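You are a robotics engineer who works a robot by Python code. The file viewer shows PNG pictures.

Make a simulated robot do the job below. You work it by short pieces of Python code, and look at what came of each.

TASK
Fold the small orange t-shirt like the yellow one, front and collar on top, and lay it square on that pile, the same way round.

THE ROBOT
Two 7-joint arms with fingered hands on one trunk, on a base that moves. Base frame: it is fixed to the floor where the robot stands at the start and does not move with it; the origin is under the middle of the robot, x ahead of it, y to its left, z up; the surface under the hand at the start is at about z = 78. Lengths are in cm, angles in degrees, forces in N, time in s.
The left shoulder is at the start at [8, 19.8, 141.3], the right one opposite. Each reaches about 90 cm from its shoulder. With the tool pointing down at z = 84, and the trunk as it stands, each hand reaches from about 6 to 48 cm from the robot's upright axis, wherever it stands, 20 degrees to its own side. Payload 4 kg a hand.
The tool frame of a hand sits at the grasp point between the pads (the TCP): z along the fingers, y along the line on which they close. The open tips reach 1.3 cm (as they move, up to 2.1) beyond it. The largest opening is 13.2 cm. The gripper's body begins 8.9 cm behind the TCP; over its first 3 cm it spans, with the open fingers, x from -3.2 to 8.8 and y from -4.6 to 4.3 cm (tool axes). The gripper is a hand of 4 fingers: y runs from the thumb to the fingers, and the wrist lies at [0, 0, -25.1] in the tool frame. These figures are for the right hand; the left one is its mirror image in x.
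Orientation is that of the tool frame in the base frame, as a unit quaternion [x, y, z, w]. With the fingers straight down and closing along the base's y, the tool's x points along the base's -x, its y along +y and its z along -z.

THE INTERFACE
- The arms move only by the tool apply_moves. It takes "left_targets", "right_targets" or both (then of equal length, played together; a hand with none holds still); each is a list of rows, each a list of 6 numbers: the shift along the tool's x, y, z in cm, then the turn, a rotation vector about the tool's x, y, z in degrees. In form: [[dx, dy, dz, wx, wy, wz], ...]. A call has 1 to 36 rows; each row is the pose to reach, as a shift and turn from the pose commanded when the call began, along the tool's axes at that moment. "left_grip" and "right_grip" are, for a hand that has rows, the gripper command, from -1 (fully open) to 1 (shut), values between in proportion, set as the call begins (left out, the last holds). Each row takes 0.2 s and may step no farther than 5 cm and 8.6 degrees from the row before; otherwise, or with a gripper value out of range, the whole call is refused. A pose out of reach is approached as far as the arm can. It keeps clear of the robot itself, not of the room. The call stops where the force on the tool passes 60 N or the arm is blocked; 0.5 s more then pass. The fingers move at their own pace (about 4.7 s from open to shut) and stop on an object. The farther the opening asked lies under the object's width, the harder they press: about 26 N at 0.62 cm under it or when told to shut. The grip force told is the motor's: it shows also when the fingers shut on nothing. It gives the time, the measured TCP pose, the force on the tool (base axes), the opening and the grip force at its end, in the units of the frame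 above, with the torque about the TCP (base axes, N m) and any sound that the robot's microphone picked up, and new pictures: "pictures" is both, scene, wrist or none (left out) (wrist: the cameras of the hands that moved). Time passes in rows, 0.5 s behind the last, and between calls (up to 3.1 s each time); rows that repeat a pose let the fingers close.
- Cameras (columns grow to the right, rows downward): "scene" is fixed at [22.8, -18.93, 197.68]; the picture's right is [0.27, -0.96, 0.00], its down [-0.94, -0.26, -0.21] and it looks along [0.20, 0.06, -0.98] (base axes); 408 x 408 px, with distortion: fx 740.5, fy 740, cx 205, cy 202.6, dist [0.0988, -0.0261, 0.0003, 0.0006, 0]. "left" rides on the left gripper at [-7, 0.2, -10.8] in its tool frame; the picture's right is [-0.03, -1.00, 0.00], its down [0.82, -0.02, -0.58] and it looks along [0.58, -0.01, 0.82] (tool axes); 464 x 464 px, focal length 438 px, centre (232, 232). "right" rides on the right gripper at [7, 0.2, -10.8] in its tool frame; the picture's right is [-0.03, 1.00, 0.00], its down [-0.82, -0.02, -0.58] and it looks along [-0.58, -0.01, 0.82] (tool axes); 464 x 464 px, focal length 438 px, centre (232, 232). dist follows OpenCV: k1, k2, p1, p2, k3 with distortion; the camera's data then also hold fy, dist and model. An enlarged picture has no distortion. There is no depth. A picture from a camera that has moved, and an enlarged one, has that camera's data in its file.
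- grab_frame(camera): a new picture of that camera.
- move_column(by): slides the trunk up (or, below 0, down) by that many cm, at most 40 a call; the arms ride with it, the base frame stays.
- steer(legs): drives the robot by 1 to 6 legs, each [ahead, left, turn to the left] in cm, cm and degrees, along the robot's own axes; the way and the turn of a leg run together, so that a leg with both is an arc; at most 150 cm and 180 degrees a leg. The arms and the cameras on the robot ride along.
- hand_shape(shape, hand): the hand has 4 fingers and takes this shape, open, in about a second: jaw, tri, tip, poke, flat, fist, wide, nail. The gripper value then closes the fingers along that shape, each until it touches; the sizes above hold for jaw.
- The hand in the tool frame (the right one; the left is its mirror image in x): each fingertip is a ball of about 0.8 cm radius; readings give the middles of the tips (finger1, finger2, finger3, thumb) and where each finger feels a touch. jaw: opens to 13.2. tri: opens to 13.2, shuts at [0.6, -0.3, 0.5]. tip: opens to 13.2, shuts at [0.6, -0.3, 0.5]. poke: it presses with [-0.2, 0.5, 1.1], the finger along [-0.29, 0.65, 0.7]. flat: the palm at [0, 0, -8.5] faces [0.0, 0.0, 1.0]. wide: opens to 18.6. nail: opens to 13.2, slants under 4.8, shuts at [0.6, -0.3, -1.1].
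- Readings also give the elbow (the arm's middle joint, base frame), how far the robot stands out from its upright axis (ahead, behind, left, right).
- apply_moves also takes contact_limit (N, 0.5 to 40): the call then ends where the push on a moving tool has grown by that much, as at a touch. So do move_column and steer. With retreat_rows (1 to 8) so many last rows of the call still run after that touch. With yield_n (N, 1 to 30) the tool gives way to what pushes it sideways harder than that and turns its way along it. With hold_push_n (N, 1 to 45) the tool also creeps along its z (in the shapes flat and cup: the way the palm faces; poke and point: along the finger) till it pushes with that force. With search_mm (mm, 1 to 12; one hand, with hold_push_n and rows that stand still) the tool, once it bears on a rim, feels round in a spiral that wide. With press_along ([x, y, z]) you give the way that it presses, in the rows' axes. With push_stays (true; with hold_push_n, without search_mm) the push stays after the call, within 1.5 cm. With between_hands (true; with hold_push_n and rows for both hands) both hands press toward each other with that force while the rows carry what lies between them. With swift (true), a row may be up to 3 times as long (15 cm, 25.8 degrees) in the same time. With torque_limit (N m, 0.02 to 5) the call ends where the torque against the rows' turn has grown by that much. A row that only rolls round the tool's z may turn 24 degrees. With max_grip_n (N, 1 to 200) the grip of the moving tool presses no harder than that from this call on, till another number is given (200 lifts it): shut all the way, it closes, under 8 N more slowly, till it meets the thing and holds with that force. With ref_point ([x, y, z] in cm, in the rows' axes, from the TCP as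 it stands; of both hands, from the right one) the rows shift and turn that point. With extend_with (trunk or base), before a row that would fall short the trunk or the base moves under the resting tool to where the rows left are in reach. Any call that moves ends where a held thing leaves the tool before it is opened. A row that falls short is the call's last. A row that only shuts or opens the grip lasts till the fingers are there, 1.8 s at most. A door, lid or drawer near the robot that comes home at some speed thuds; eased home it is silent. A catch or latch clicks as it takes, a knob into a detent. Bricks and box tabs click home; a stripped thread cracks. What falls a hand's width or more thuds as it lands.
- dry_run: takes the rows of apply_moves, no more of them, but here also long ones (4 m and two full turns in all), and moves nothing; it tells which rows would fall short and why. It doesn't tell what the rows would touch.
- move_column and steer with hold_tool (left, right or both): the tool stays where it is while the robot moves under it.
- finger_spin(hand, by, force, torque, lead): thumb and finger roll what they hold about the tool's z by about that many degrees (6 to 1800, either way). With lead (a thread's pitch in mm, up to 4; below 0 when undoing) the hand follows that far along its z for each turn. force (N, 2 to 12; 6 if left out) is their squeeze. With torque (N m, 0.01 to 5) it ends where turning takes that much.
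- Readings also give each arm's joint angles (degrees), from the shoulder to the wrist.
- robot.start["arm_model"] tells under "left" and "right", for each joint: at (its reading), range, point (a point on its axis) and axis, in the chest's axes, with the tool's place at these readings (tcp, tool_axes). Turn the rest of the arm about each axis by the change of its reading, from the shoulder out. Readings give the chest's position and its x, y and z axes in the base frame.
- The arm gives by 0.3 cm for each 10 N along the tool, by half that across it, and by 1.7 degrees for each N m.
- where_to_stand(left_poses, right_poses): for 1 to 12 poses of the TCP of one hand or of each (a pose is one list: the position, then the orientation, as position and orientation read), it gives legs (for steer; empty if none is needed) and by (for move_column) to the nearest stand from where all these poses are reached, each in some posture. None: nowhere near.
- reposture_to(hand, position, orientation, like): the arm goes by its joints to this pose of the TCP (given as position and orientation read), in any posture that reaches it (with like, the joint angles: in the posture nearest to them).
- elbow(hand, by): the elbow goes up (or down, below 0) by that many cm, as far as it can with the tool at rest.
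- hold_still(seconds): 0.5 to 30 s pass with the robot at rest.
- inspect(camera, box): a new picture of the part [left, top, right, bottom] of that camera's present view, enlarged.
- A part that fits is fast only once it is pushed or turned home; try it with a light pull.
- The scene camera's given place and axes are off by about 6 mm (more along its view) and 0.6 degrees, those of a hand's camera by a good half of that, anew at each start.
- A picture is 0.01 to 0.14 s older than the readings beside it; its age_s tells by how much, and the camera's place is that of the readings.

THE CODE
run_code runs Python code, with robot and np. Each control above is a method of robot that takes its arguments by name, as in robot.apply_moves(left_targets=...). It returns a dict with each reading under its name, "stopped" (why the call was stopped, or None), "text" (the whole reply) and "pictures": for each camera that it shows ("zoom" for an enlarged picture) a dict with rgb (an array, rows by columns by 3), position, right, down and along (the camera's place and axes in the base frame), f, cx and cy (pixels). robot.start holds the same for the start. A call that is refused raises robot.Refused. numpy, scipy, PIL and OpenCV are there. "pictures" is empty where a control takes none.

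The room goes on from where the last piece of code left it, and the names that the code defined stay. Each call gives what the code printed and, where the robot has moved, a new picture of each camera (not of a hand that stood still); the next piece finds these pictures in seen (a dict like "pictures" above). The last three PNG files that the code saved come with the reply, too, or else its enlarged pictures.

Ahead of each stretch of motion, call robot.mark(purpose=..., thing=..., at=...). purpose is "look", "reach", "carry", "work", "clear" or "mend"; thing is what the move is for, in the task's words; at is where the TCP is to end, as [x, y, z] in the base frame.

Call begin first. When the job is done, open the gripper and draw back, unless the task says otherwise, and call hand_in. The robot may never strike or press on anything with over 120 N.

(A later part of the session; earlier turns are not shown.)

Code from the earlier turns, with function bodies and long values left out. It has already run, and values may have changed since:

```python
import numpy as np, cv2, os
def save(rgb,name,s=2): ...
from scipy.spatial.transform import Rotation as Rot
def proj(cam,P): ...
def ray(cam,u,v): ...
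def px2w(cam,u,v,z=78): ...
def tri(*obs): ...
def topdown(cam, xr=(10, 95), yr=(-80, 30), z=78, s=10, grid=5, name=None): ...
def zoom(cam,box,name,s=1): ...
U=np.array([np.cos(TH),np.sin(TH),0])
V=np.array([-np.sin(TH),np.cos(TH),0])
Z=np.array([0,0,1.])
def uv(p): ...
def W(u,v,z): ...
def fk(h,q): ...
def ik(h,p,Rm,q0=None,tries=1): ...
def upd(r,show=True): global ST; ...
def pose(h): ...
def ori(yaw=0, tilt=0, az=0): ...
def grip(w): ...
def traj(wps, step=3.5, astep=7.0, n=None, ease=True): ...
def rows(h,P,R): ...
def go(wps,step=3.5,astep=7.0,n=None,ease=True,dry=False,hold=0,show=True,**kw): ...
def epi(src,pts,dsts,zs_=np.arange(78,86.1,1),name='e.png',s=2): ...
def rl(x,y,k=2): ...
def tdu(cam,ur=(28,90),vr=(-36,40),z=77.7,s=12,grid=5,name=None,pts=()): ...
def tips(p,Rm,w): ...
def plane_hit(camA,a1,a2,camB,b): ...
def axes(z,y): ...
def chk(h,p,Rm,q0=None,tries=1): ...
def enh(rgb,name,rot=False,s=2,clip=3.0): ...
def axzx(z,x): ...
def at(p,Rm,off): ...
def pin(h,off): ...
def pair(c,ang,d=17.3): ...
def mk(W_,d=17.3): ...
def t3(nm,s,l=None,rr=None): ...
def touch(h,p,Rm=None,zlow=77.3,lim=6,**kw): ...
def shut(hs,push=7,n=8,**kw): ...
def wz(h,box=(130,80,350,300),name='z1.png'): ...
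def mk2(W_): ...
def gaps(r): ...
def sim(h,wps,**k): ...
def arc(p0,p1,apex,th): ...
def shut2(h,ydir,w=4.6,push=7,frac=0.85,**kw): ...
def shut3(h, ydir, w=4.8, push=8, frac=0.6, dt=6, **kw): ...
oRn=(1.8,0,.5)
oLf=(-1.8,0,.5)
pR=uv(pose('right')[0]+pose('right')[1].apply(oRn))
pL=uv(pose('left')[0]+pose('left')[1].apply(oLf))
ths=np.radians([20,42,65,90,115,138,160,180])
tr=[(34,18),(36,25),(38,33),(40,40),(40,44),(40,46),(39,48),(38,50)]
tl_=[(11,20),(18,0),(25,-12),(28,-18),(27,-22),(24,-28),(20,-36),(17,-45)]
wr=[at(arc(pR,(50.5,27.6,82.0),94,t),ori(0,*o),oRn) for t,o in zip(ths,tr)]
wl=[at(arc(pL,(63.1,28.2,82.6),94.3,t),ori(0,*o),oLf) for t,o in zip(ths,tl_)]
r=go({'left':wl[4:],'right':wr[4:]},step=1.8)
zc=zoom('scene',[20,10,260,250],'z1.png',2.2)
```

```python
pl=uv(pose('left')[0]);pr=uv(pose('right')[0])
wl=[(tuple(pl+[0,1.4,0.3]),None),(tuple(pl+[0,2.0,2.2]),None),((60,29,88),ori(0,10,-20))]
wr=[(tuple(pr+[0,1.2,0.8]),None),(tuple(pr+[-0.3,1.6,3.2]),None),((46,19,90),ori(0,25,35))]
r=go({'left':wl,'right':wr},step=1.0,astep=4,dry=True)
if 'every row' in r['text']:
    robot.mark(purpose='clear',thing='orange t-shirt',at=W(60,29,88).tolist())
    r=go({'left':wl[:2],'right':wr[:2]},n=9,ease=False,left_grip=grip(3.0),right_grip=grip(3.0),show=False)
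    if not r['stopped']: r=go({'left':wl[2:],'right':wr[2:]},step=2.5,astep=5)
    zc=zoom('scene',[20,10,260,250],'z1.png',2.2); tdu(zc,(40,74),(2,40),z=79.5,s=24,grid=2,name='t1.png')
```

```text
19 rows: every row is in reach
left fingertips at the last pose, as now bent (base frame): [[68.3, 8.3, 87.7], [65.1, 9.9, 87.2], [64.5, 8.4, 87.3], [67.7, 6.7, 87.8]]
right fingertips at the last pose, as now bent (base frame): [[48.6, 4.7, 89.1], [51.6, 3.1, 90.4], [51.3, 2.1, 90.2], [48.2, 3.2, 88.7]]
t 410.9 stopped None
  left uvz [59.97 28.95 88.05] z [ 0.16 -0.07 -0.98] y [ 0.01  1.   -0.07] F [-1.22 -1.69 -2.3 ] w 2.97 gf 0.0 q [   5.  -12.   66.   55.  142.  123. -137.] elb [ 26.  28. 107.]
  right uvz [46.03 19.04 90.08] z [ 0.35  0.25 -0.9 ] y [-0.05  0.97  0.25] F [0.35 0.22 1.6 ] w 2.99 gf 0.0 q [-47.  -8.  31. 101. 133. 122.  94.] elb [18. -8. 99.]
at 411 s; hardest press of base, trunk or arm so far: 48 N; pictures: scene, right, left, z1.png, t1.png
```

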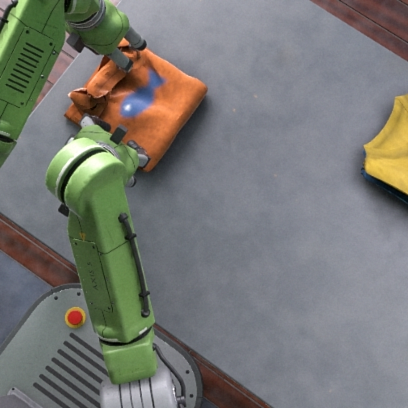

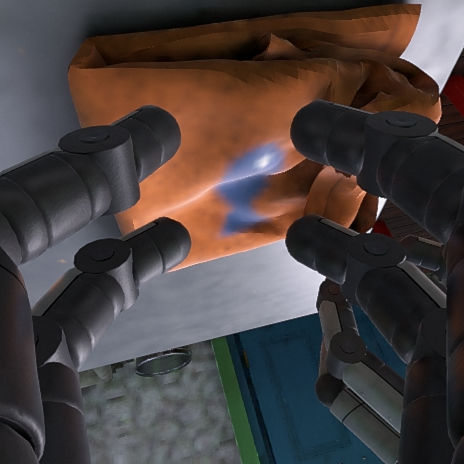

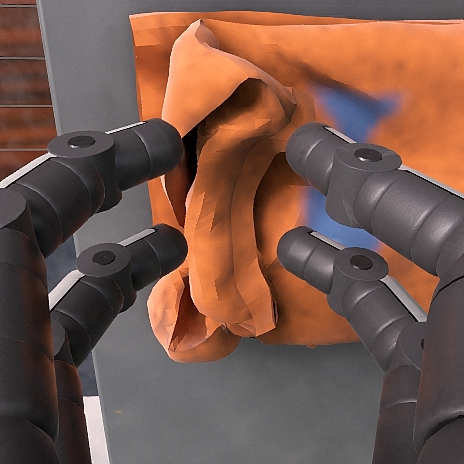

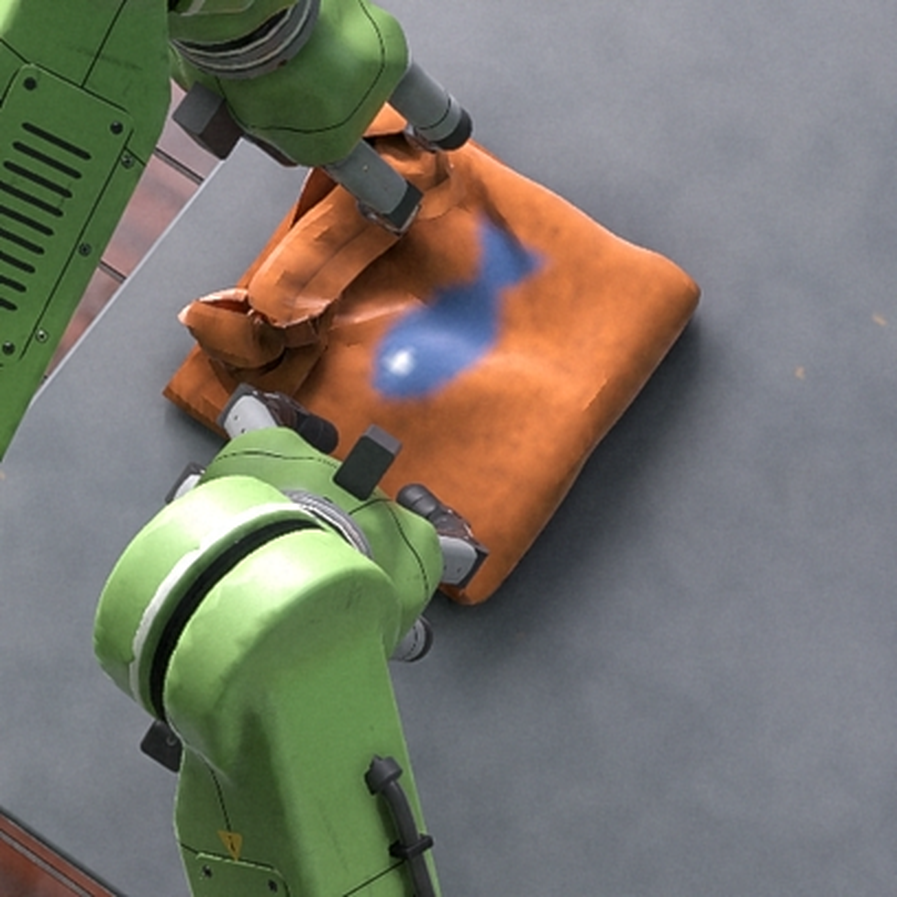

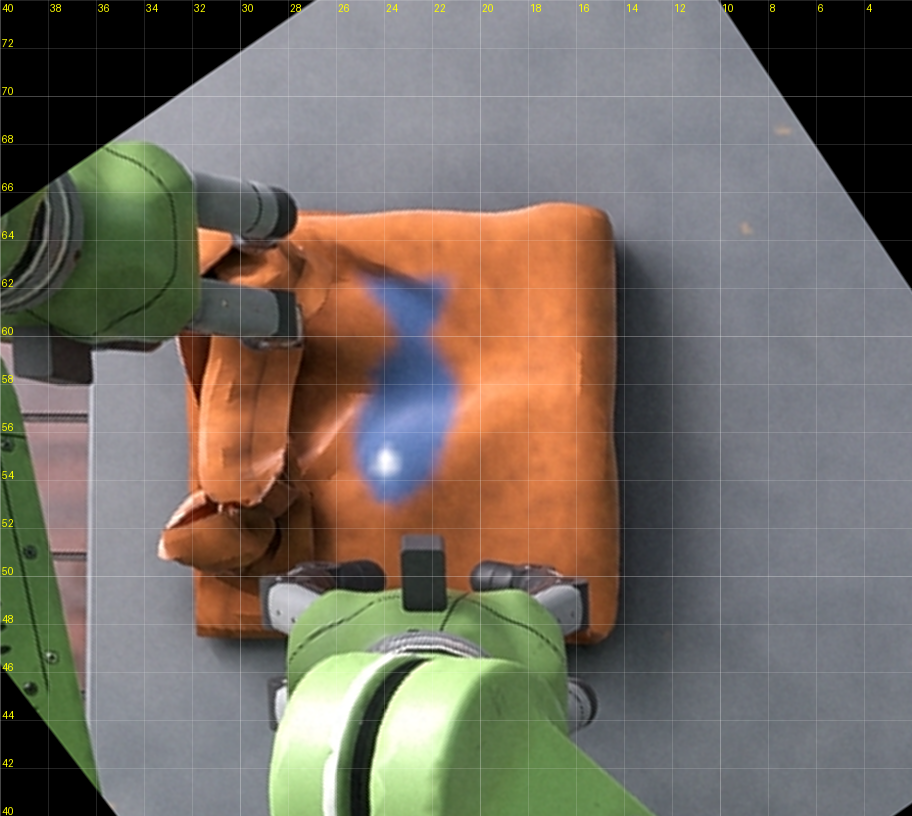

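```python
zl=zoom('left',[100,0,380,380],'z1.png',2.0)
zr=zoom('right',[230,0,464,250],'z2.png',2.0)
zc=zoom('scene',[55,30,165,140],'z3.png',2.0)
```

```text
at 411 s; hardest press of base, trunk or arm so far: 48 N; pictures: z1.png, z2.png, z3.png
```

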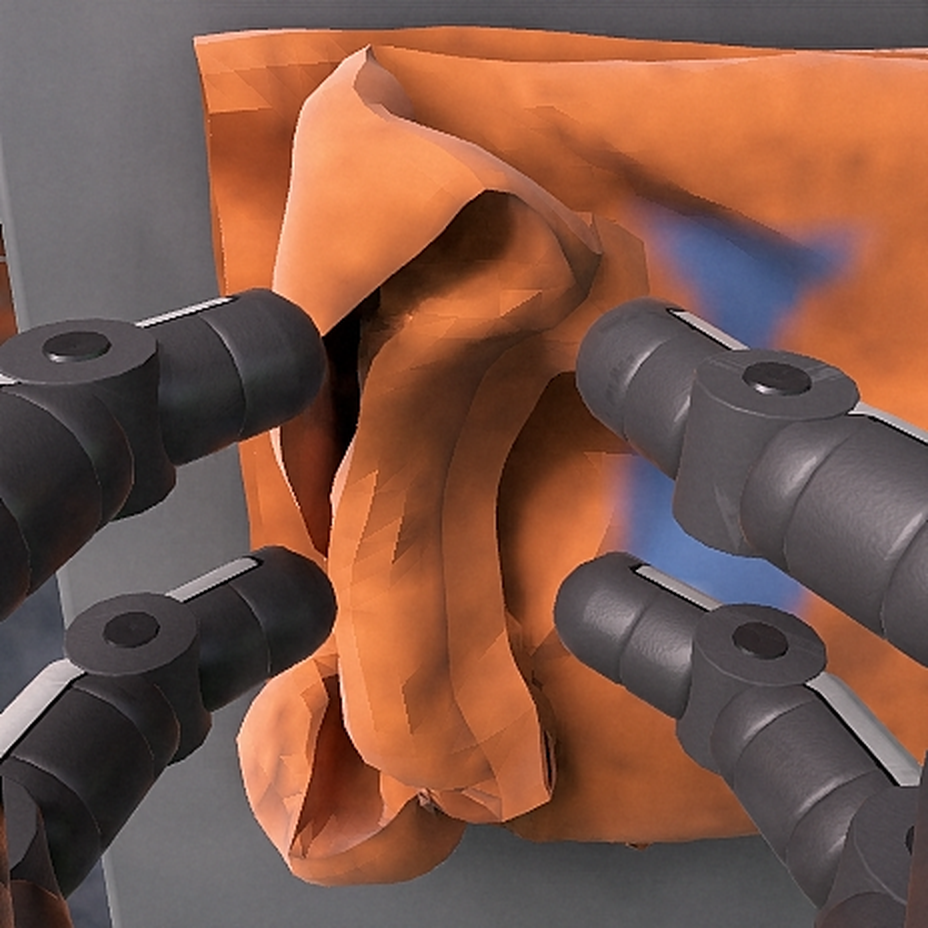

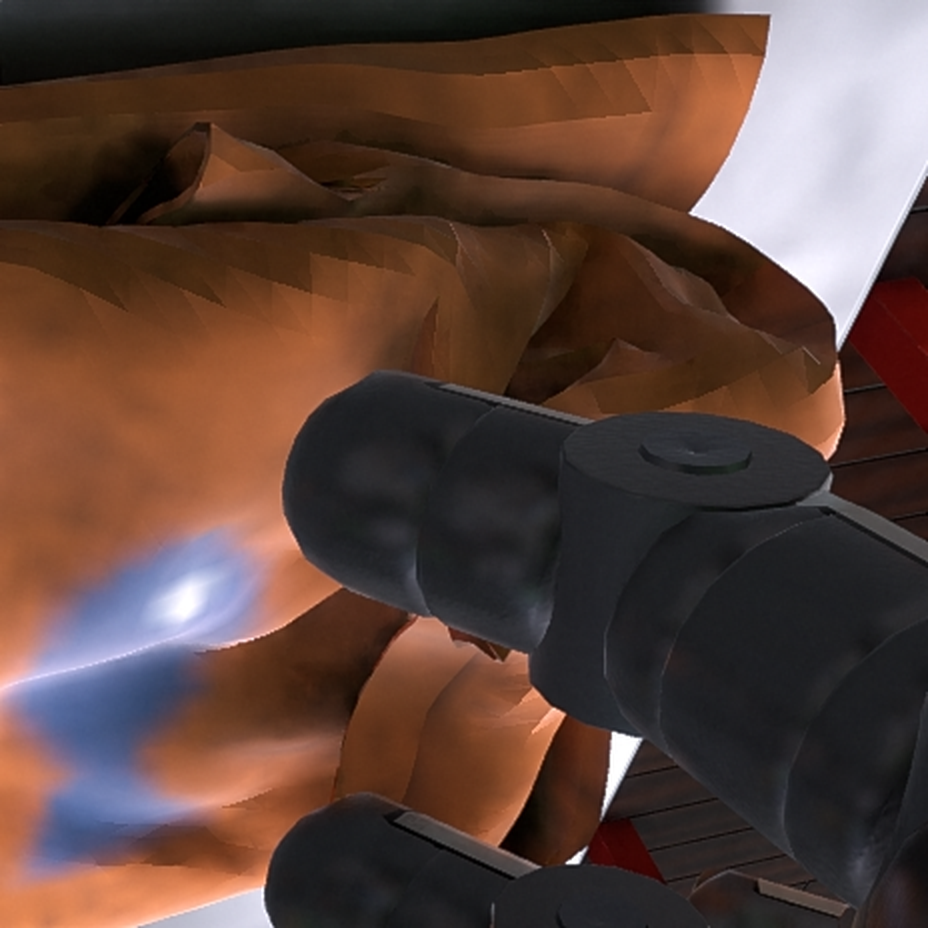

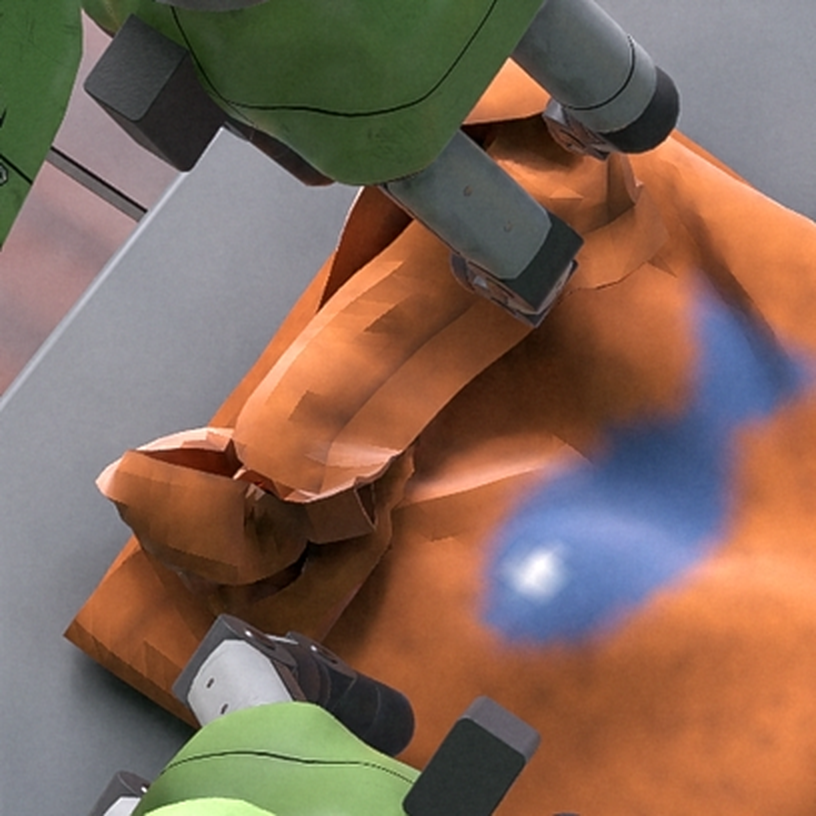

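```python
def T2(c1,p1,c2,p2,s=2.0):
    o=[];d=[]
    for c,p in ((c1,p1),(c2,p2)):
        x=(p[0]/s-c['cx'])/c['f'];y=(p[1]/s-c['cy'])/c['f']
        dd=np.array(c['along'])+x*np.array(c['right'])+y*np.array(c['down']);o.append(np.array(c['position']));d.append(dd/np.linalg.norm(dd))
    A=sum(np.eye(3)-np.outer(k,k) for k in d);b=sum((np.eye(3)-np.outer(k,k))@q for k,q in zip(d,o));P=np.linalg.solve(A,b)
    return uv(P).round(1),round(float(np.linalg.norm(np.cross(P-o[0],d[0]))),2)
print('near collar tip',T2(zl,(548,800),zc,(400,450)))
print('far collar tip',T2(zl,(645,285),zc,(662,258)))
print('knot',T2(zl,(428,800),zc,(257,487)))
print('near corner top',T2(zl,(292,858),zc,(122,452)))
print('fish tail',T2(zl,(855,235),zc,(808,372)))
print('eye',T2(zr,(185,600),zc,(535,575)))
print('hem near',T2(zr,(768,16),zc,(65,635)))
```

```text
near collar tip (array([53.8, 26.6, 85.4]), 0.36)
far collar tip (array([61.7, 25.2, 82.1]), 0.04)
knot (array([52. , 28.9, 83.3]), 0.1)
near corner top (array([50.9, 31.6, 83.6]), 0.18)
fish tail (array([62. , 21.2, 80.6]), 0.26)
eye (array([54.4, 23.6, 80.8]), 0.04)
hem near (array([47.7, 32.4, 78. ]), 0.13)
at 411 s; hardest press of base, trunk or arm so far: 48 N; pictures: none, as the robot has not moved
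```

```python
Rr=ori(80,20,60);Rl=ori(90,4,-60)
wr=[((51,17,86.5),ori(55,22,50)),((54,16.8,83),Rr)]
wl=[((58.5,26,89),ori(60,6,-30)),((57,23.9,86.5),Rl)]
r=go({'left':wl+[((57,23.9,82.2),Rl)],'right':wr+[((54,16.8,80.5),Rr)]},step=2,dry=True)
if 'every row' in r['text']:
    robot.mark(purpose='mend',thing='orange t-shirt',at=W(57,36,81).tolist())
    r=go({'left':wl,'right':wr},step=2,left_grip=grip(3.2),right_grip=grip(1.5),show=False)
    if not r['stopped']:
        r=touch('right',(54,16.8),Rr,zlow=79.6,lim=5)
    zc=zoom('scene',[20,10,260,250],'z1.png',2.2)
```

```text
18 rows: every row is in reach
left fingertips at the last pose, as now bent (base frame): [[60.1, 6.5, 81.5], [58.9, 3.1, 81.7], [63.3, 1.6, 81.8], [64.5, 5.0, 81.6]]
right fingertips at the last pose, as now bent (base frame): [[53.8, -2.0, 79.2], [55.4, 1.0, 80.3], [59.4, -1.3, 80.9], [57.8, -4.3, 79.7]]
t 416.3 stopped stopped in row 7 (right hand): the force on the tool changed by as much as was asked; the commanded pose now lies on the row's line, as far along as the tool got
  left uvz [57.05 23.91 86.47] z [ 0.04 -0.06 -1.  ] y [-1.    0.   -0.04] F [-1.45 -0.39 -0.9 ] w 3.17 gf 0.0 q [ -2.  -7.  54.  64. 131. 138. -50.] elb [ 26.  26. 104.]
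  right uvz [54.11 16.78 80.83] z [ 0.17  0.29 -0.94] y [-0.97  0.19 -0.11] F [ 0.39 -0.82  4.1 ] w 1.65 gf 0.0 q [-32.   3.  25.  77. 156. 106.   9.] elb [ 24.  -7. 100.]
STOP stopped in row 7 (right hand): the force on the tool changed by as much as was asked; the commanded pose now lies on the row's line, as far along as the tool got
at 416 s; hardest press of base, trunk or arm so far: 48 N; pictures: scene, right, left, z1.png
```

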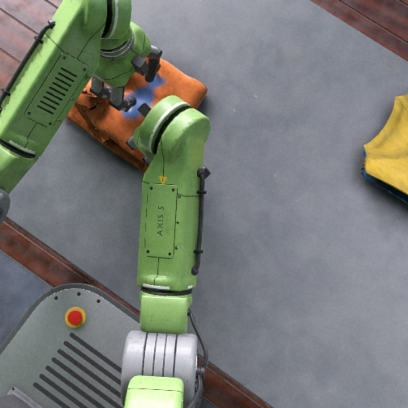

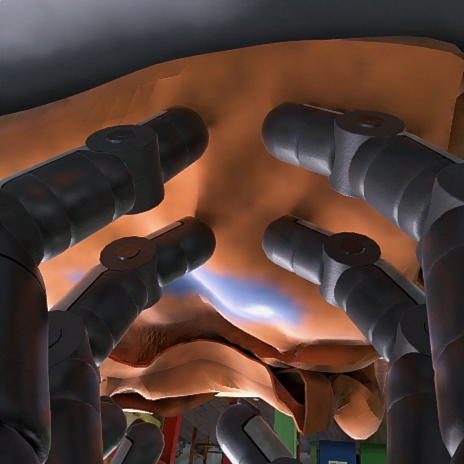

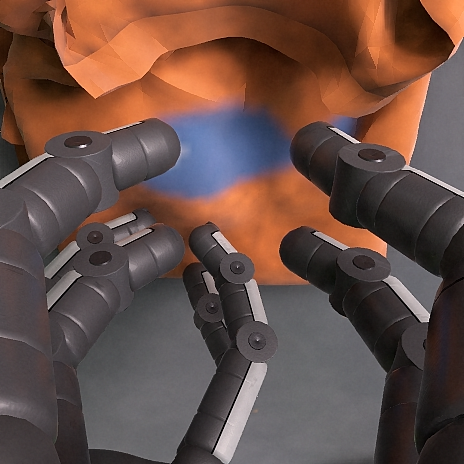

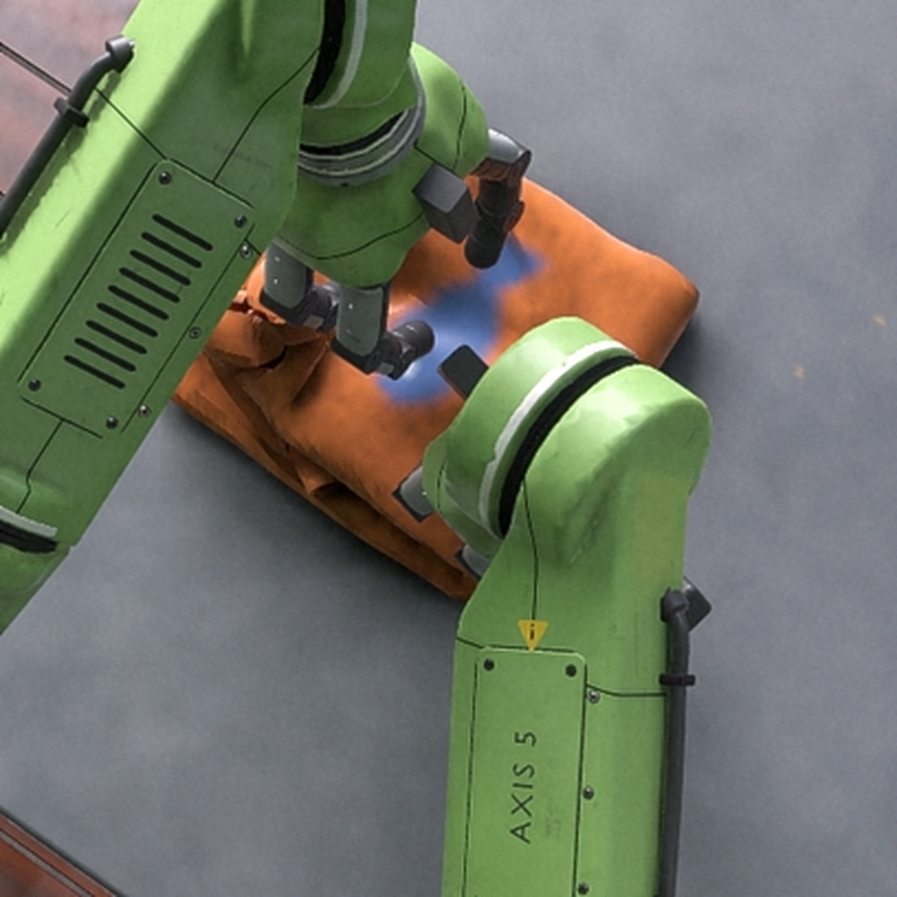

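```python
Rl2=ori(90,2,90)
wl=[((57.2,23.6,83),Rl),((57.2,24.2,81.7),Rl2),((57.2,28,81.3),Rl2),((57.2,32,80.8),Rl2),((57.2,37.5,80.5),Rl2),((57.2,38.5,84),Rl2),((56,36,90),Rl2)]
r=go({'left':wl},step=1.2,dry=True)
if 'every row' in r['text']:
    r=go({'left':wl},step=1.2)
    zc=zoom('scene',[20,10,260,250],'z1.png',2.2); tdu(zc,(40,74),(2,40),z=80,s=24,grid=2,name='t1.png')
```

```text
28 rows: every row is in reach
left fingertips at the last pose, as now bent (base frame): [[62.9, 18.4, 89.6], [61.8, 15.0, 89.5], [66.3, 13.4, 89.5], [67.5, 16.8, 89.6]]
t 422.2 stopped None
  left uvz [55.96 36.   90.01] z [ 0.    0.04 -1.  ] y [-1. -0. -0.] F [-1.01 -0.14 -1.5 ] w 3.19 gf 0.0 q [ 11.  -8.  64.  57. 119. 146. -71.] elb [ 27.  29. 107.]
  right uvz [54.12 16.79 80.87] z [ 0.17  0.29 -0.94] y [-0.97  0.19 -0.11] F [ 1.34 -1.13  4.5 ] w 1.65 gf 0.0 q [-32.   3.  25.  77. 156. 106.   9.] elb [ 24.  -7. 100.]
at 422 s; hardest press of base, trunk or arm so far: 48 N; pictures: scene, left, z1.png, t1.png
```

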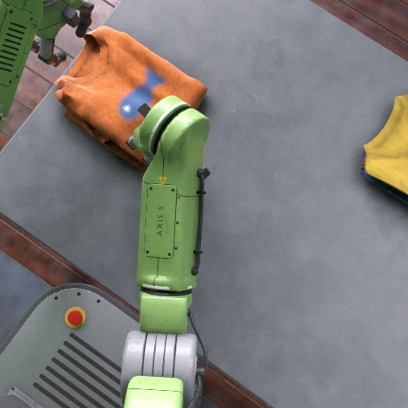

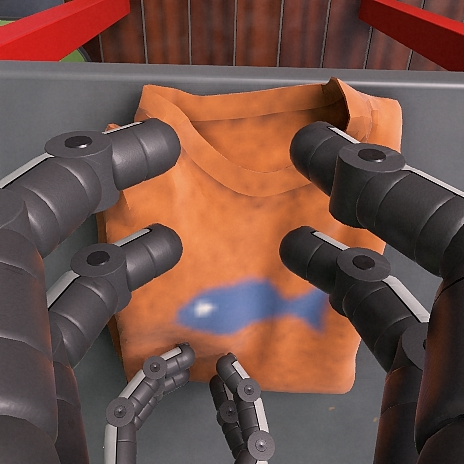

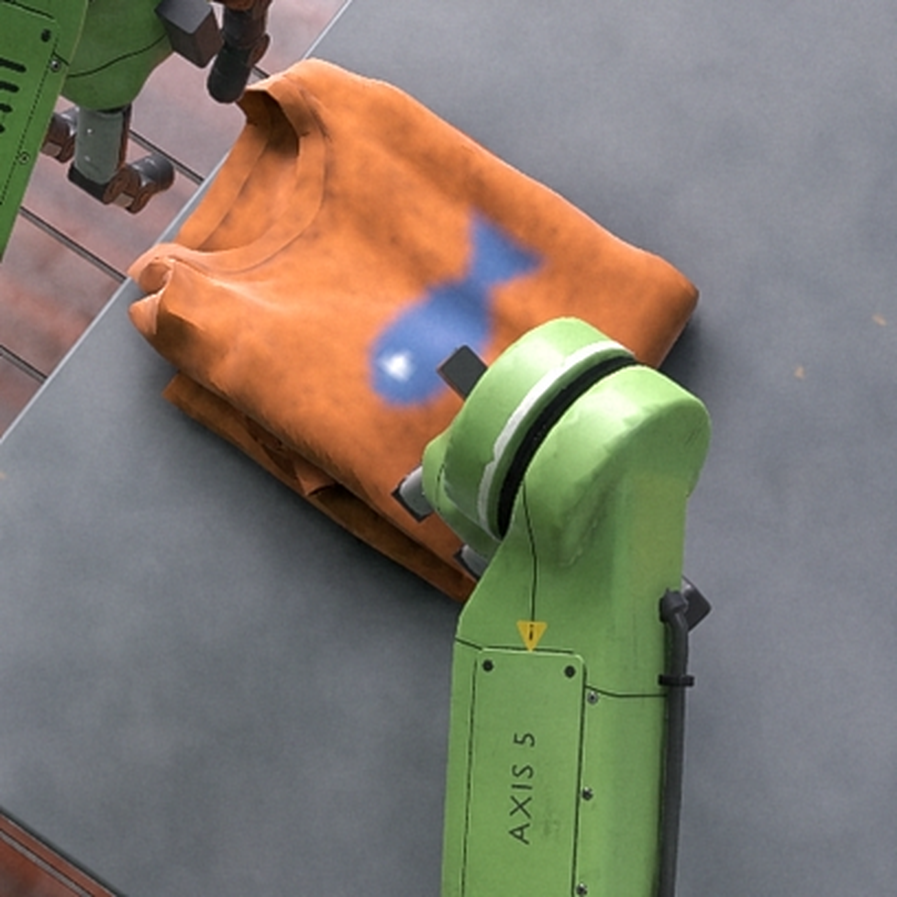

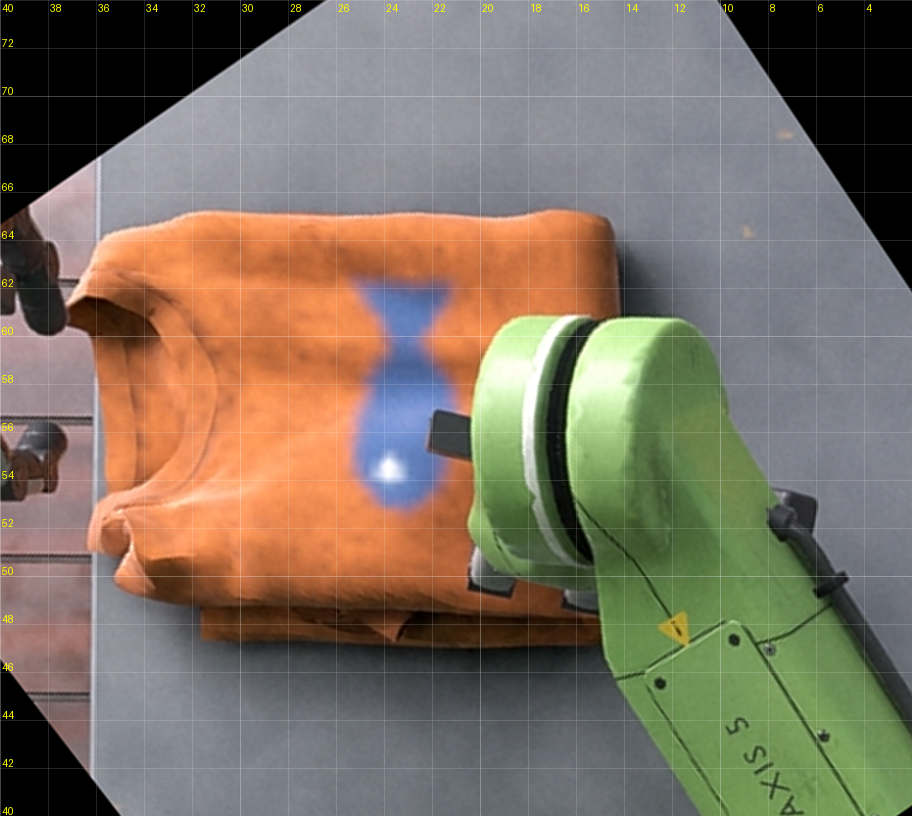

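```python
zc=zoom('scene',[45,15,165,135],'z1.png',2.0)
zl=zoom('left',[80,50,430,400],'z2.png',2.0)
zr=zoom('right',[60,230,440,464],'z3.png',2.0)
```

```text
at 422 s; hardest press of base, trunk or arm so far: 48 N; pictures: z1.png, z2.png, z3.png
```

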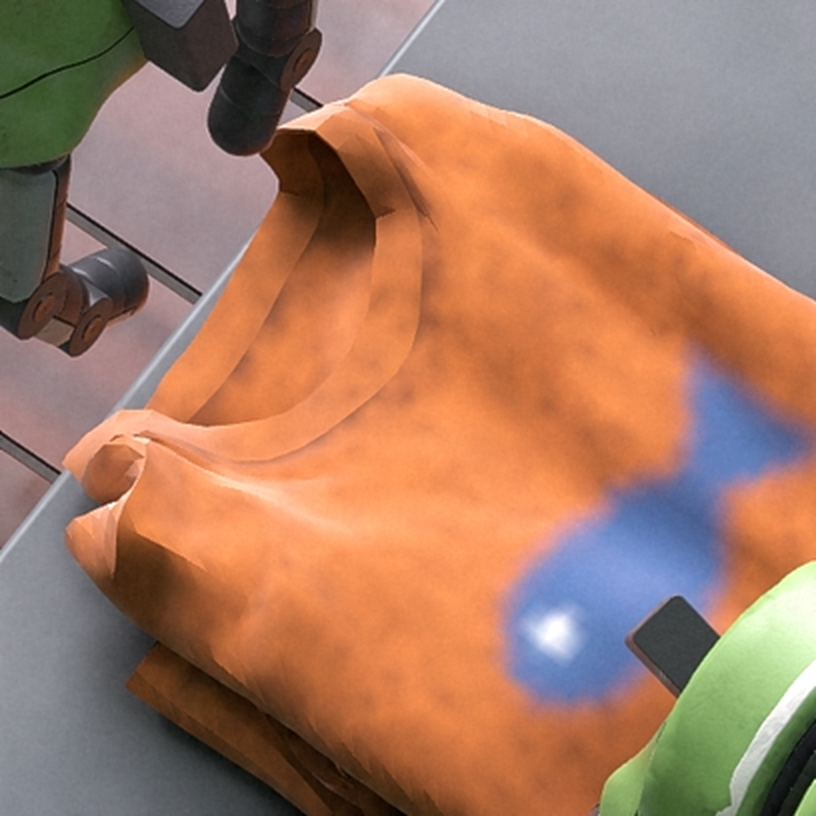

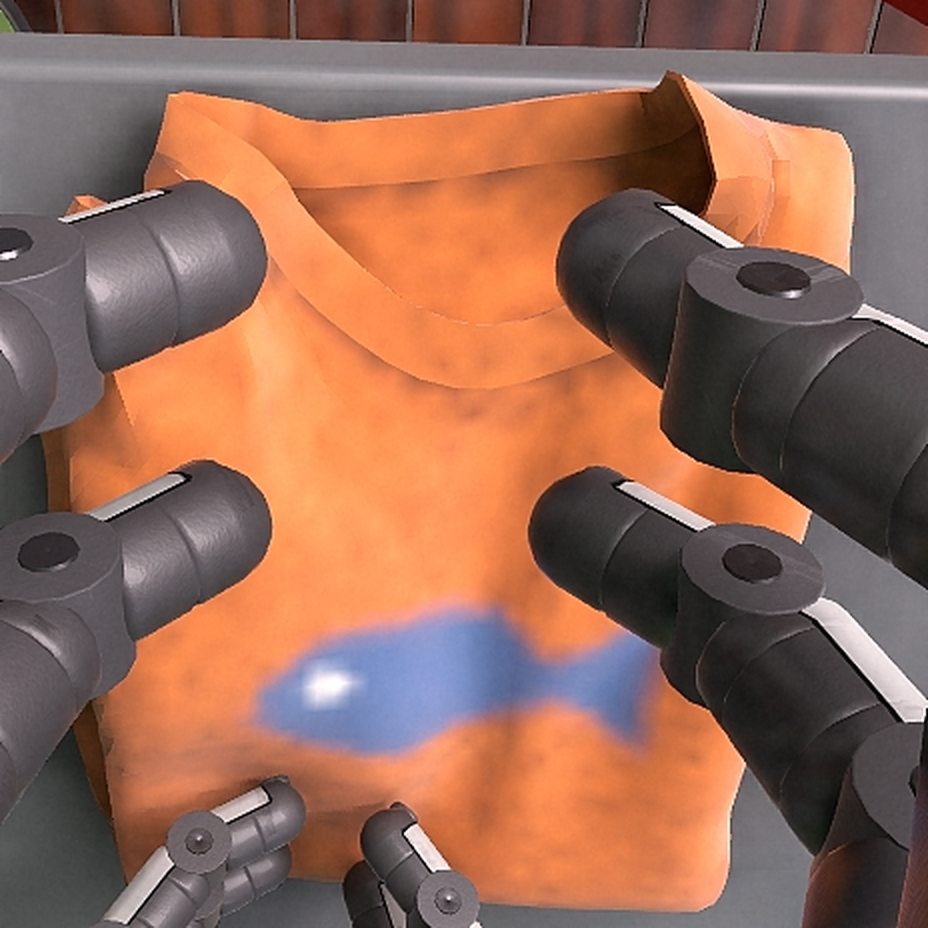

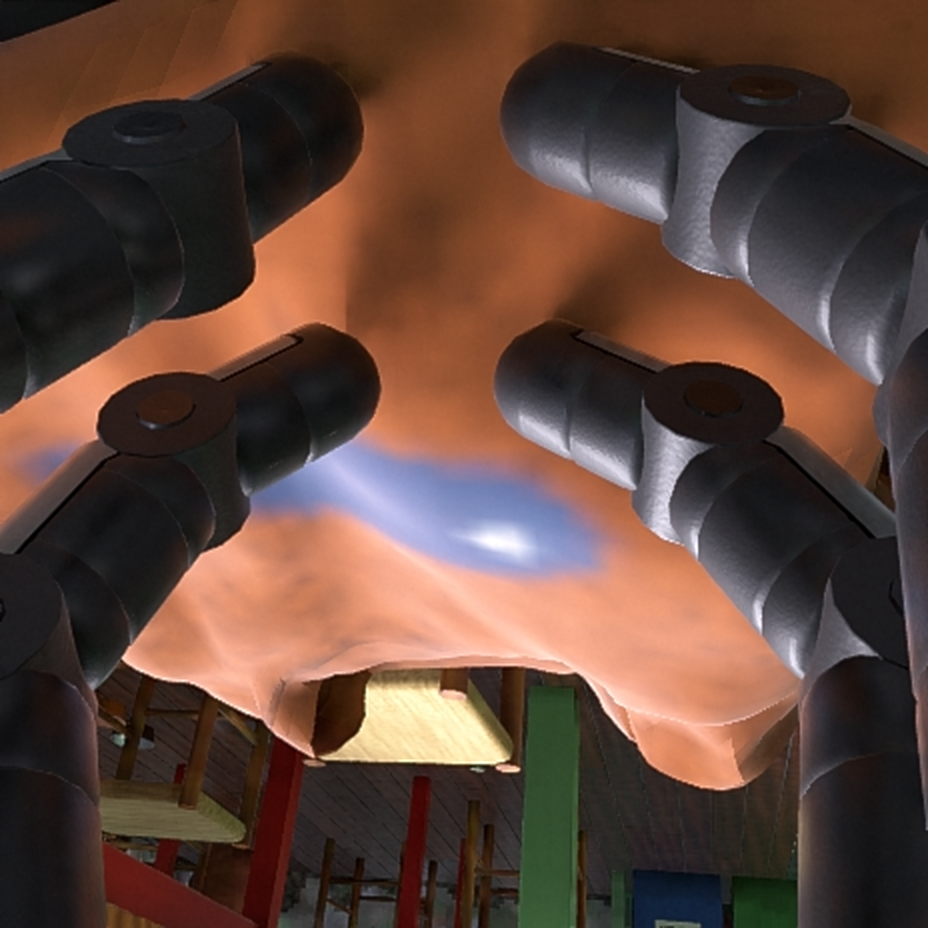

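```python
print('near collar tip',T2(zl,(178,95),zc,(65,462)))
print('near corner',T2(zl,(80,198),zc,(68,530)))
print('far collar tip',T2(zl,(672,73),zc,(275,128)))
print('far corner',T2(zl,(845,135),zc,(395,75)))
print('front collar low',T2(zl,(490,387),zc,(415,355)))
print('eye',T2(zl,(325,688),zc,(553,633)))
print('pucker',T2(zr,(735,788),zc,(128,440)))
zc2=zoom('scene',[48,68,118,138],'z1.png',2.0)
```

```text
near collar tip (array([51.6, 36.7, 78.7]), 0.19)
near corner (array([49.9, 35.1, 80. ]), 0.13)
far collar tip (array([61.1, 37.5, 79.6]), 0.24)
far corner (array([64.5, 36.2, 78.7]), 0.05)
front collar low (array([58.2, 31. , 79.7]), 0.21)
eye (array([54.4, 23.5, 80.8]), 0.16)
pucker (array([51.2, 34.6, 81.6]), 0.98)
at 422 s; hardest press of base, trunk or arm so far: 48 N; pictures: z1.png
```

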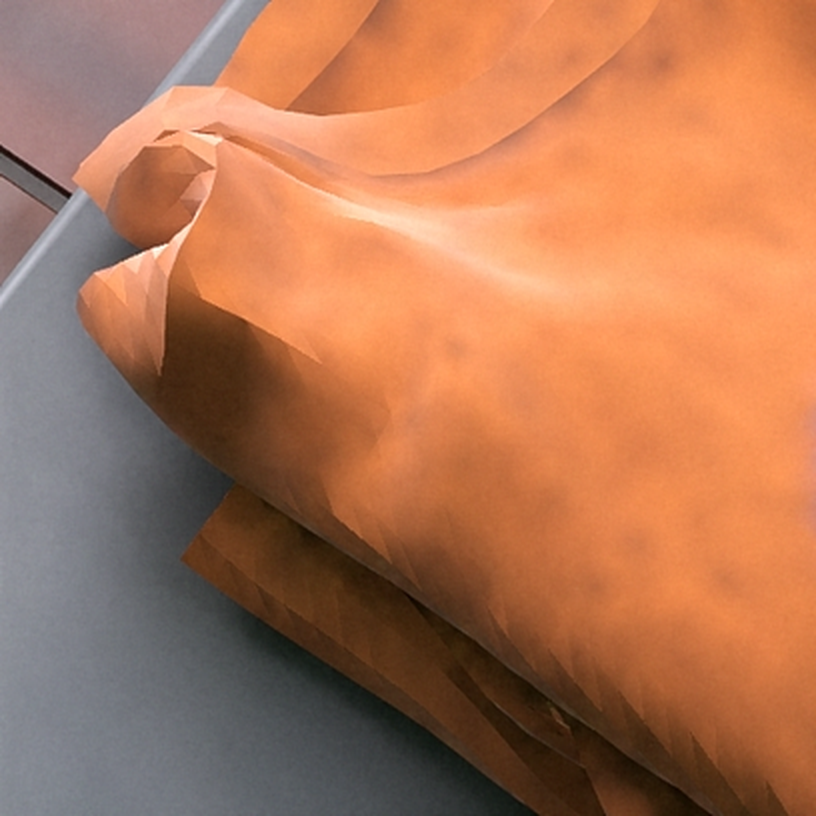

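```python
am=robot.start['arm_model']['right']
print([j['range'] for j in (am['joints'] if 'joints' in am else am)] if not isinstance(am,dict) or 'joints' in am else am.keys())
Rl=ori(90,6,-90)
robot.mark(purpose='mend',thing='orange t-shirt',at=W(52,32.3,80.4).tolist())
r=go({'left':[((53.4,33,84),Rl),((53.1,32.3,80.45),Rl)]},step=1.5)
if not r['stopped']:
    r=upd(robot.apply_moves(left_targets=[[0,1.3*min(1,(i+1)/5),0,0,0,0] for i in range(6)],left_grip=grip(5.8)))
    wz('left',(60,0,440,380),'z2.png')
    r=go({'left':[((52,32,83),None),((56.5,29.5,85),ori(90,7,-90))]},step=2)
    zc=zoom('scene',[20,10,260,250],'z1.png',2.2)
```

```text
dict_keys(['at', 'range', 'point', 'axis', 'slides', 'tcp', 'tool_axes'])
t 424.5 stopped None
  left uvz [53.08 32.31 80.49] z [ 0.   -0.1  -0.99] y [-1. -0. -0.] F [-0.72 -0.99  1.1 ] w 3.19 gf 0.0 q [ 12. -11.  48.  66. 138. 131. -58.] elb [ 23.  29. 102.]
  right uvz [54.11 16.79 80.87] z [ 0.17  0.29 -0.94] y [-0.97  0.19 -0.12] F [ 1.34 -1.13  4.3 ] w 1.65 gf 0.0 q [-32.   3.  25.  77. 156. 106.   9.] elb [ 24.  -7. 100.]
t 425.9 stopped None
  left uvz [51.79 32.27 80.43] z [ 0.   -0.1  -0.99] y [-1. -0. -0.] F [ 0.04 -0.73 -1.6 ] w 5.79 gf 0.0 q [ 12. -14.  49.  69. 138. 132. -59.] elb [ 22.  28. 102.]
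  right uvz [54.11 16.79 80.86] z [ 0.17  0.29 -0.94] y [-0.97  0.19 -0.11] F [ 1.24 -1.16  4.3 ] w 1.65 gf 0.1 q [-32.   3.  25.  77. 156. 106.   9.] elb [ 24.  -7. 100.]
t 427.4 stopped None
  left uvz [56.48 29.47 85.04] z [-0.   -0.12 -0.99] y [-1.   -0.    0.01] F [-1.77 -0.08 -1.4 ] w 5.76 gf 0.0 q [  8.  -5.  51.  61. 134. 140. -59.] elb [ 27.  28. 104.]
  right uvz [54.12 16.79 80.89] z [ 0.17  0.29 -0.94] y [-0.97  0.19 -0.11] F [ 1.37 -1.22  4.9 ] w 1.63 gf 0.0 q [-32.   3.  25.  77. 156. 106.   9.] elb [ 24.  -7. 100.]
at 427 s; hardest press of base, trunk or arm so far: 48 N; pictures: scene, left, z2.png, z1.png
```

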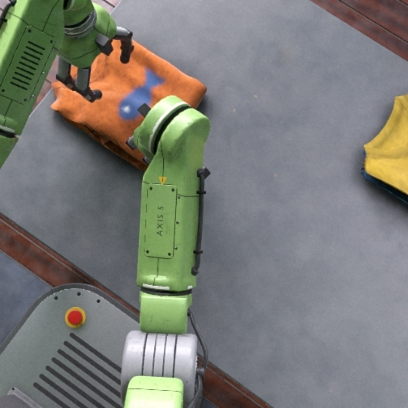

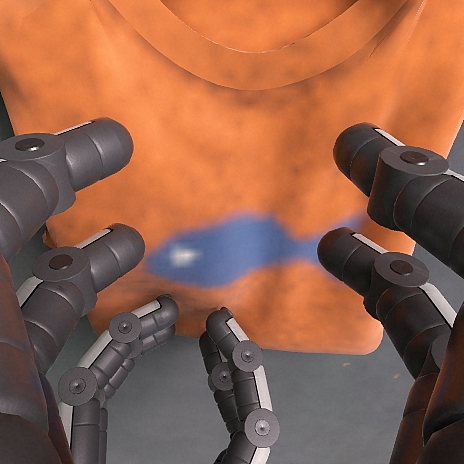

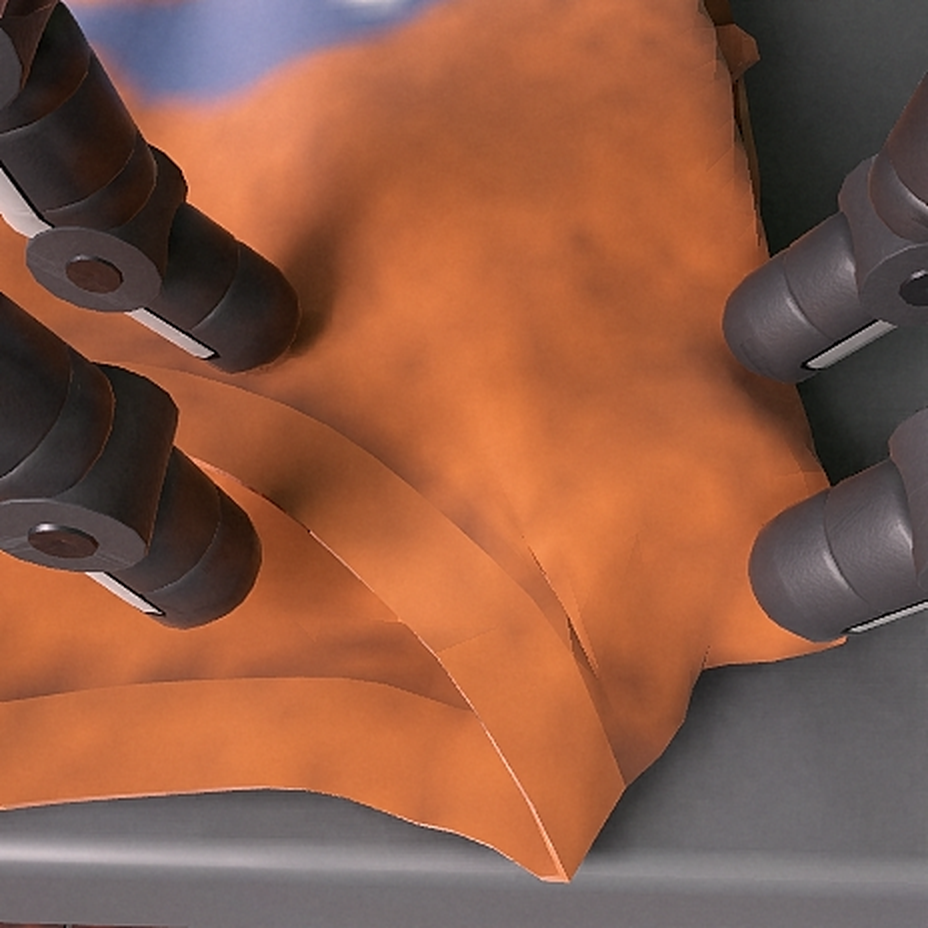

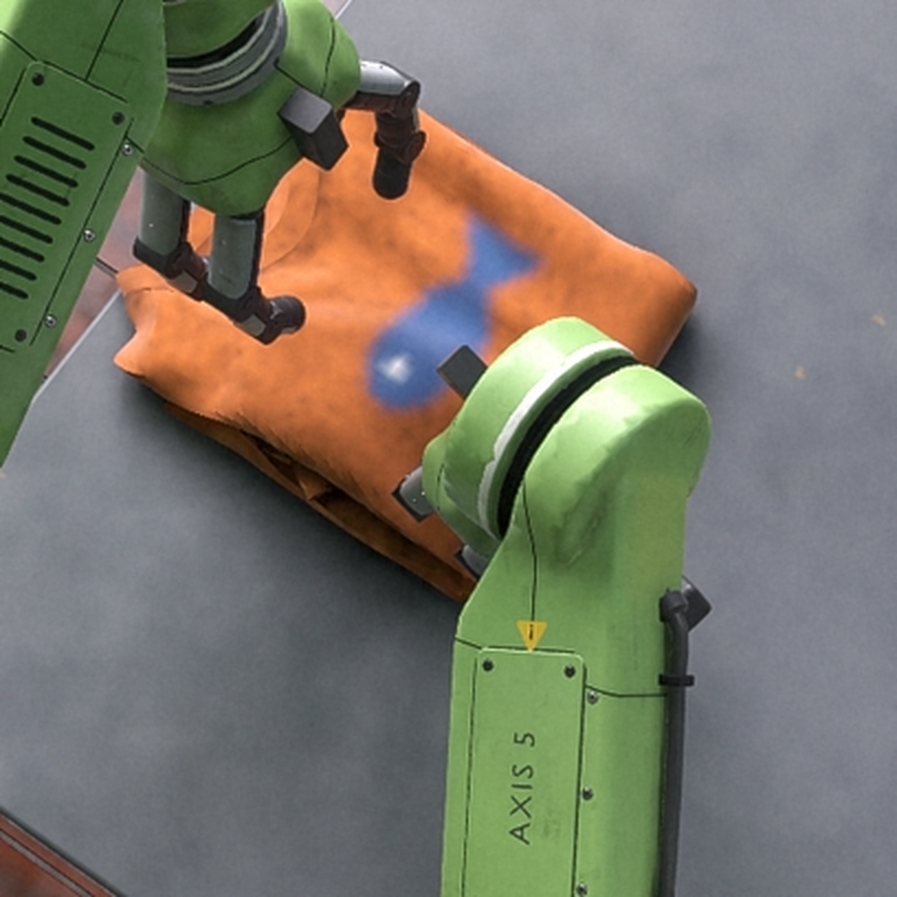

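```python
print(am['range']);print(robot.start['arm_model']['left']['range'])
def flat(pitch,az=0):
    # fingers forward, 'pitch' below the horizontal, thumb on top
    z=np.cos(np.radians(pitch))*(np.cos(np.radians(az))*U+np.sin(np.radians(az))*V)-np.sin(np.radians(pitch))*Z
    y=-np.sin(np.radians(pitch))*(np.cos(np.radians(az))*U+np.sin(np.radians(az))*V)-np.cos(np.radians(pitch))*Z
    return Rot.from_matrix(np.array([np.cross(y,z),y,z]).T)
print(np.degrees((flat(90).inv()*ori(90)).magnitude()))
for ch in [(-20,7,130),(-27,7,130),(-27,7,122)]:
    print(ch)
    sim('right',[((32,1,81),ori(90,8,90)),((26,0,87),flat(55,8)),((21,0,80),flat(25,9)),((26.8,1,79.3),flat(25,9))],chest=ch,p0=np.array([54+ch[0]-5.4,17,81]),r0=pose('right')[1])
    sim('left',[((32,12,81),ori(90,8,-90)),((26,14,87),flat(55,-8)),((21,14,80),flat(25,-9)),((26.8,13,79.3),flat(25,-9))],chest=ch,p0=np.array([56+ch[0]-5.4,29,85]),r0=pose('left')[1])
```

```text
[[-107.0, 107.0], [-66.0, 124.0], [-26.0, 95.0], [2.0, 147.0], [-164.0, 164.0], [-164.0, 164.0], [-172.0, 172.0]]
[[-107.0, 107.0], [-66.0, 124.0], [-26.0, 95.0], [2.0, 147.0], [-164.0, 164.0], [-164.0, 164.0], [-172.0, 172.0]]
3.508354649267438e-15
(-20, 7, 130)
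right [32.  1. 81.] maxerr 0.0 end 0.0 q [-13.   6.  32.  66. 143. 127. -30.] elbow [  2.  -9. 102.] wrist [ 32.  -3. 106.]
right [26.  0. 87.] maxerr 0.0 end 0.0 q [-24. -28.  32. 110. 142.  95. -14.] elbow [-15. -14.  99.] wrist [ 12.  -2. 108.]
right [21.  0. 80.] maxerr 0.0 end 0.0 q [-40. -35.   5. 109. 109.  38.  61.] elbow [-24. -23. 100.] wrist [-1. -4. 91.]
right [26.8  1.  79.3] maxerr 0.0 end 0.0 q [-32. -28.   7. 102. 122.  31.  49.] elbow [-21. -18.  98.] wrist [ 4. -3. 90.]
left [32. 12. 81.] maxerr 0.0 end 0.0 q [-14.   4.  37.  61. 144. 125. -28.] elbow [  2.  23. 103.] wrist [ 32.  16. 106.]
left [26. 14. 87.] maxerr 0.0 end 0.0 q [-24. -31.  37. 106. 142.  94. -13.] elbow [-15.  28.  99.] wrist [ 12.  16. 108.]
left [21. 14. 80.] maxerr 0.0 end 0.0 q [-41. -37.   8. 108. 109.  38.  61.] elbow [-24.  37. 100.] wrist [-1. 18. 91.]
left [26.8 13.  79.3] maxerr 0.0 end 0.0 q [-32. -29.  11.  99. 121.  31.  50.] elbow [-21.  32.  98.] wrist [ 4. 17. 90.]
(-27, 7, 130)
right [32.  1. 81.] maxerr 0.0 end 0.0 q [-11.  24.  22.  51. 148. 118. -27.] elbow [  2.  -8. 106.] wrist [ 32.  -3. 106.]
right [26.  0. 87.] maxerr 0.0 end 0.0 q [-19. -16.  31.  98. 145.  95. -18.] elbow [-16. -12.  99.] wrist [ 12.  -2. 108.]
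right [21.  0. 80.] maxerr 0.0 end 0.0 q [-27. -27.   7. 103. 130.  29.  40.] elbow [-28. -17.  98.] wrist [-1. -4. 91.]
right [26.8  1.  79.3] maxerr 0.0 end 0.0 q [-23. -18.   8.  93. 138.  27.  32.] elbow [-23. -14.  97.] wrist [ 4. -3. 90.]
left [32. 12. 81.] maxerr 0.0 end 0.0 q [-13.  23.  26.  47. 149. 115. -25.] elbow [  2.  22. 106.] wrist [ 32.  16. 106.]
left [26. 14. 87.] maxerr 0.0 end 0.0 q [-19. -19.  36.  95. 145.  94. -17.] elbow [-16.  26.  99.] wrist [ 12.  16. 108.]
left [21. 14. 80.] maxerr 0.0 end 0.0 q [-28. -29.  11. 101. 129.  29.  41.] elbow [-28.  31.  98.] wrist [-1. 18. 91.]
left [26.8 13.  79.3] maxerr 0.0 end 0.0 q [-24. -19.  12.  91. 138.  27.  33.] elbow [-23.  29.  97.] wrist [ 4. 17. 90.]
(-27, 7, 122)
right [32.  1. 81.] maxerr 0.0 end 0.0 q [-11.  21.  36.  51. 138. 134. -36.] elbow [  2.  -8. 100.] wrist [ 32.  -3. 106.]
right [26.  0. 87.] maxerr 0.0 end 0.0 q [-19. -17.  44.  99. 137. 112. -27.] elbow [-14. -11.  93.] wrist [ 12.  -2. 108.]
right [21.  0. 80.] maxerr 0.0 end 0.0 q [-27. -34.  17. 113. 140.  42.  21.] elbow [-29. -18.  91.] wrist [-1. -4. 91.]
right [26.8  1.  79.3] maxerr 0.0 end 0.0 q [-23. -24.  17. 104. 147.  41.  15.] elbow [-24. -15.  90.] wrist [ 4. -3. 90.]
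left [32. 12. 81.] maxerr 0.0 end 0.0 q [-13.  21.  38.  48. 139. 132. -34.] elbow [  2.  22. 101.] wrist [ 32.  16. 106.]
left [26. 14. 87.] maxerr 0.0 end 0.0 q [-19. -18.  47.  97. 138. 111. -27.] elbow [-14.  25.  93.] wrist [ 12.  16. 108.]
left [21. 14. 80.] maxerr 0.0 end 0.0 q [-28. -35.  19. 112. 140.  42.  22.] elbow [-29.  32.  91.] wrist [-1. 18. 91.]
left [26.8 13.  79.3] maxerr 0.0 end 0.0 q [-24. -25.  20. 102. 146.  41.  15.] elbow [-24.  29.  90.] wrist [ 4. 17. 90.]
at 427 s; hardest press of base, trunk or arm so far: 48 N; pictures: none, as the robot has not moved
```

```python
Rl=ori(90,7,-90);Rr=ori(90,8,90)
robot.mark(purpose='reach',thing='orange t-shirt',at=W(57.3,29.3,80.5).tolist())
wl=[((57,29.4,84),Rl),((57.3,29.3,82.6),Rl),((57.3,29.3,81.2),Rl)]
wr=[((54.3,16.9,83.4),None),((57.3,18.2,83.4),Rr),((57.3,18.2,81.6),Rr)]
r=go({'left':wl,'right':wr},step=1.5,astep=5,dry=True)
if 'every row' in r['text']:
    r=go({'left':wl[:1],'right':wr[:1]},step=1.3,ease=False,show=False)
    r=go({'left':wl[1:],'right':wr[1:]},step=1.2,astep=4,left_grip=grip(4.4),right_grip=grip(4.4),show=False)
    r=go({'left':[((57.3,29.3,80.45),None)],'right':[((57.3,18.2,80.65),None)]},step=0.4,ease=False,hold=2)
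    zc=zoom('scene',[20,10,260,250],'z1.png',2.2); tdu(zc,(40,74),(2,40),z=79,s=24,grid=2,name='t1.png')
```

```text
8 rows: every row is in reach
left fingertips at the last pose, as now bent (base frame): [[60.8, 12.0, 80.5], [59.7, 8.6, 80.9], [66.6, 6.2, 80.9], [67.8, 9.5, 80.5]]
right fingertips at the last pose, as now bent (base frame): [[58.0, -2.5, 80.6], [59.2, 0.8, 81.2], [62.0, -0.2, 81.2], [60.9, -3.5, 80.7]]
t 431.4 stopped None
  left uvz [57.32 29.31 80.5 ] z [ 0.   -0.12 -0.99] y [-1. -0. -0.] F [-1.44 -1.03  1.2 ] w 4.27 gf 0.1 q [  7.  -1.  42.  61. 141. 128. -52.] elb [ 27.  28. 103.]
  right uvz [57.24 18.25 80.73] z [ 0.    0.14 -0.99] y [-1.  0. -0.] F [0.35 0.22 1.8 ] w 4.38 gf 0.1 q [-32.  23.  22.  54. 148. 115.  -5.] elb [ 31.  -2. 105.]
at 432 s; hardest press of base, trunk or arm so far: 48 N; pictures: scene, right, left, z1.png, t1.png
```

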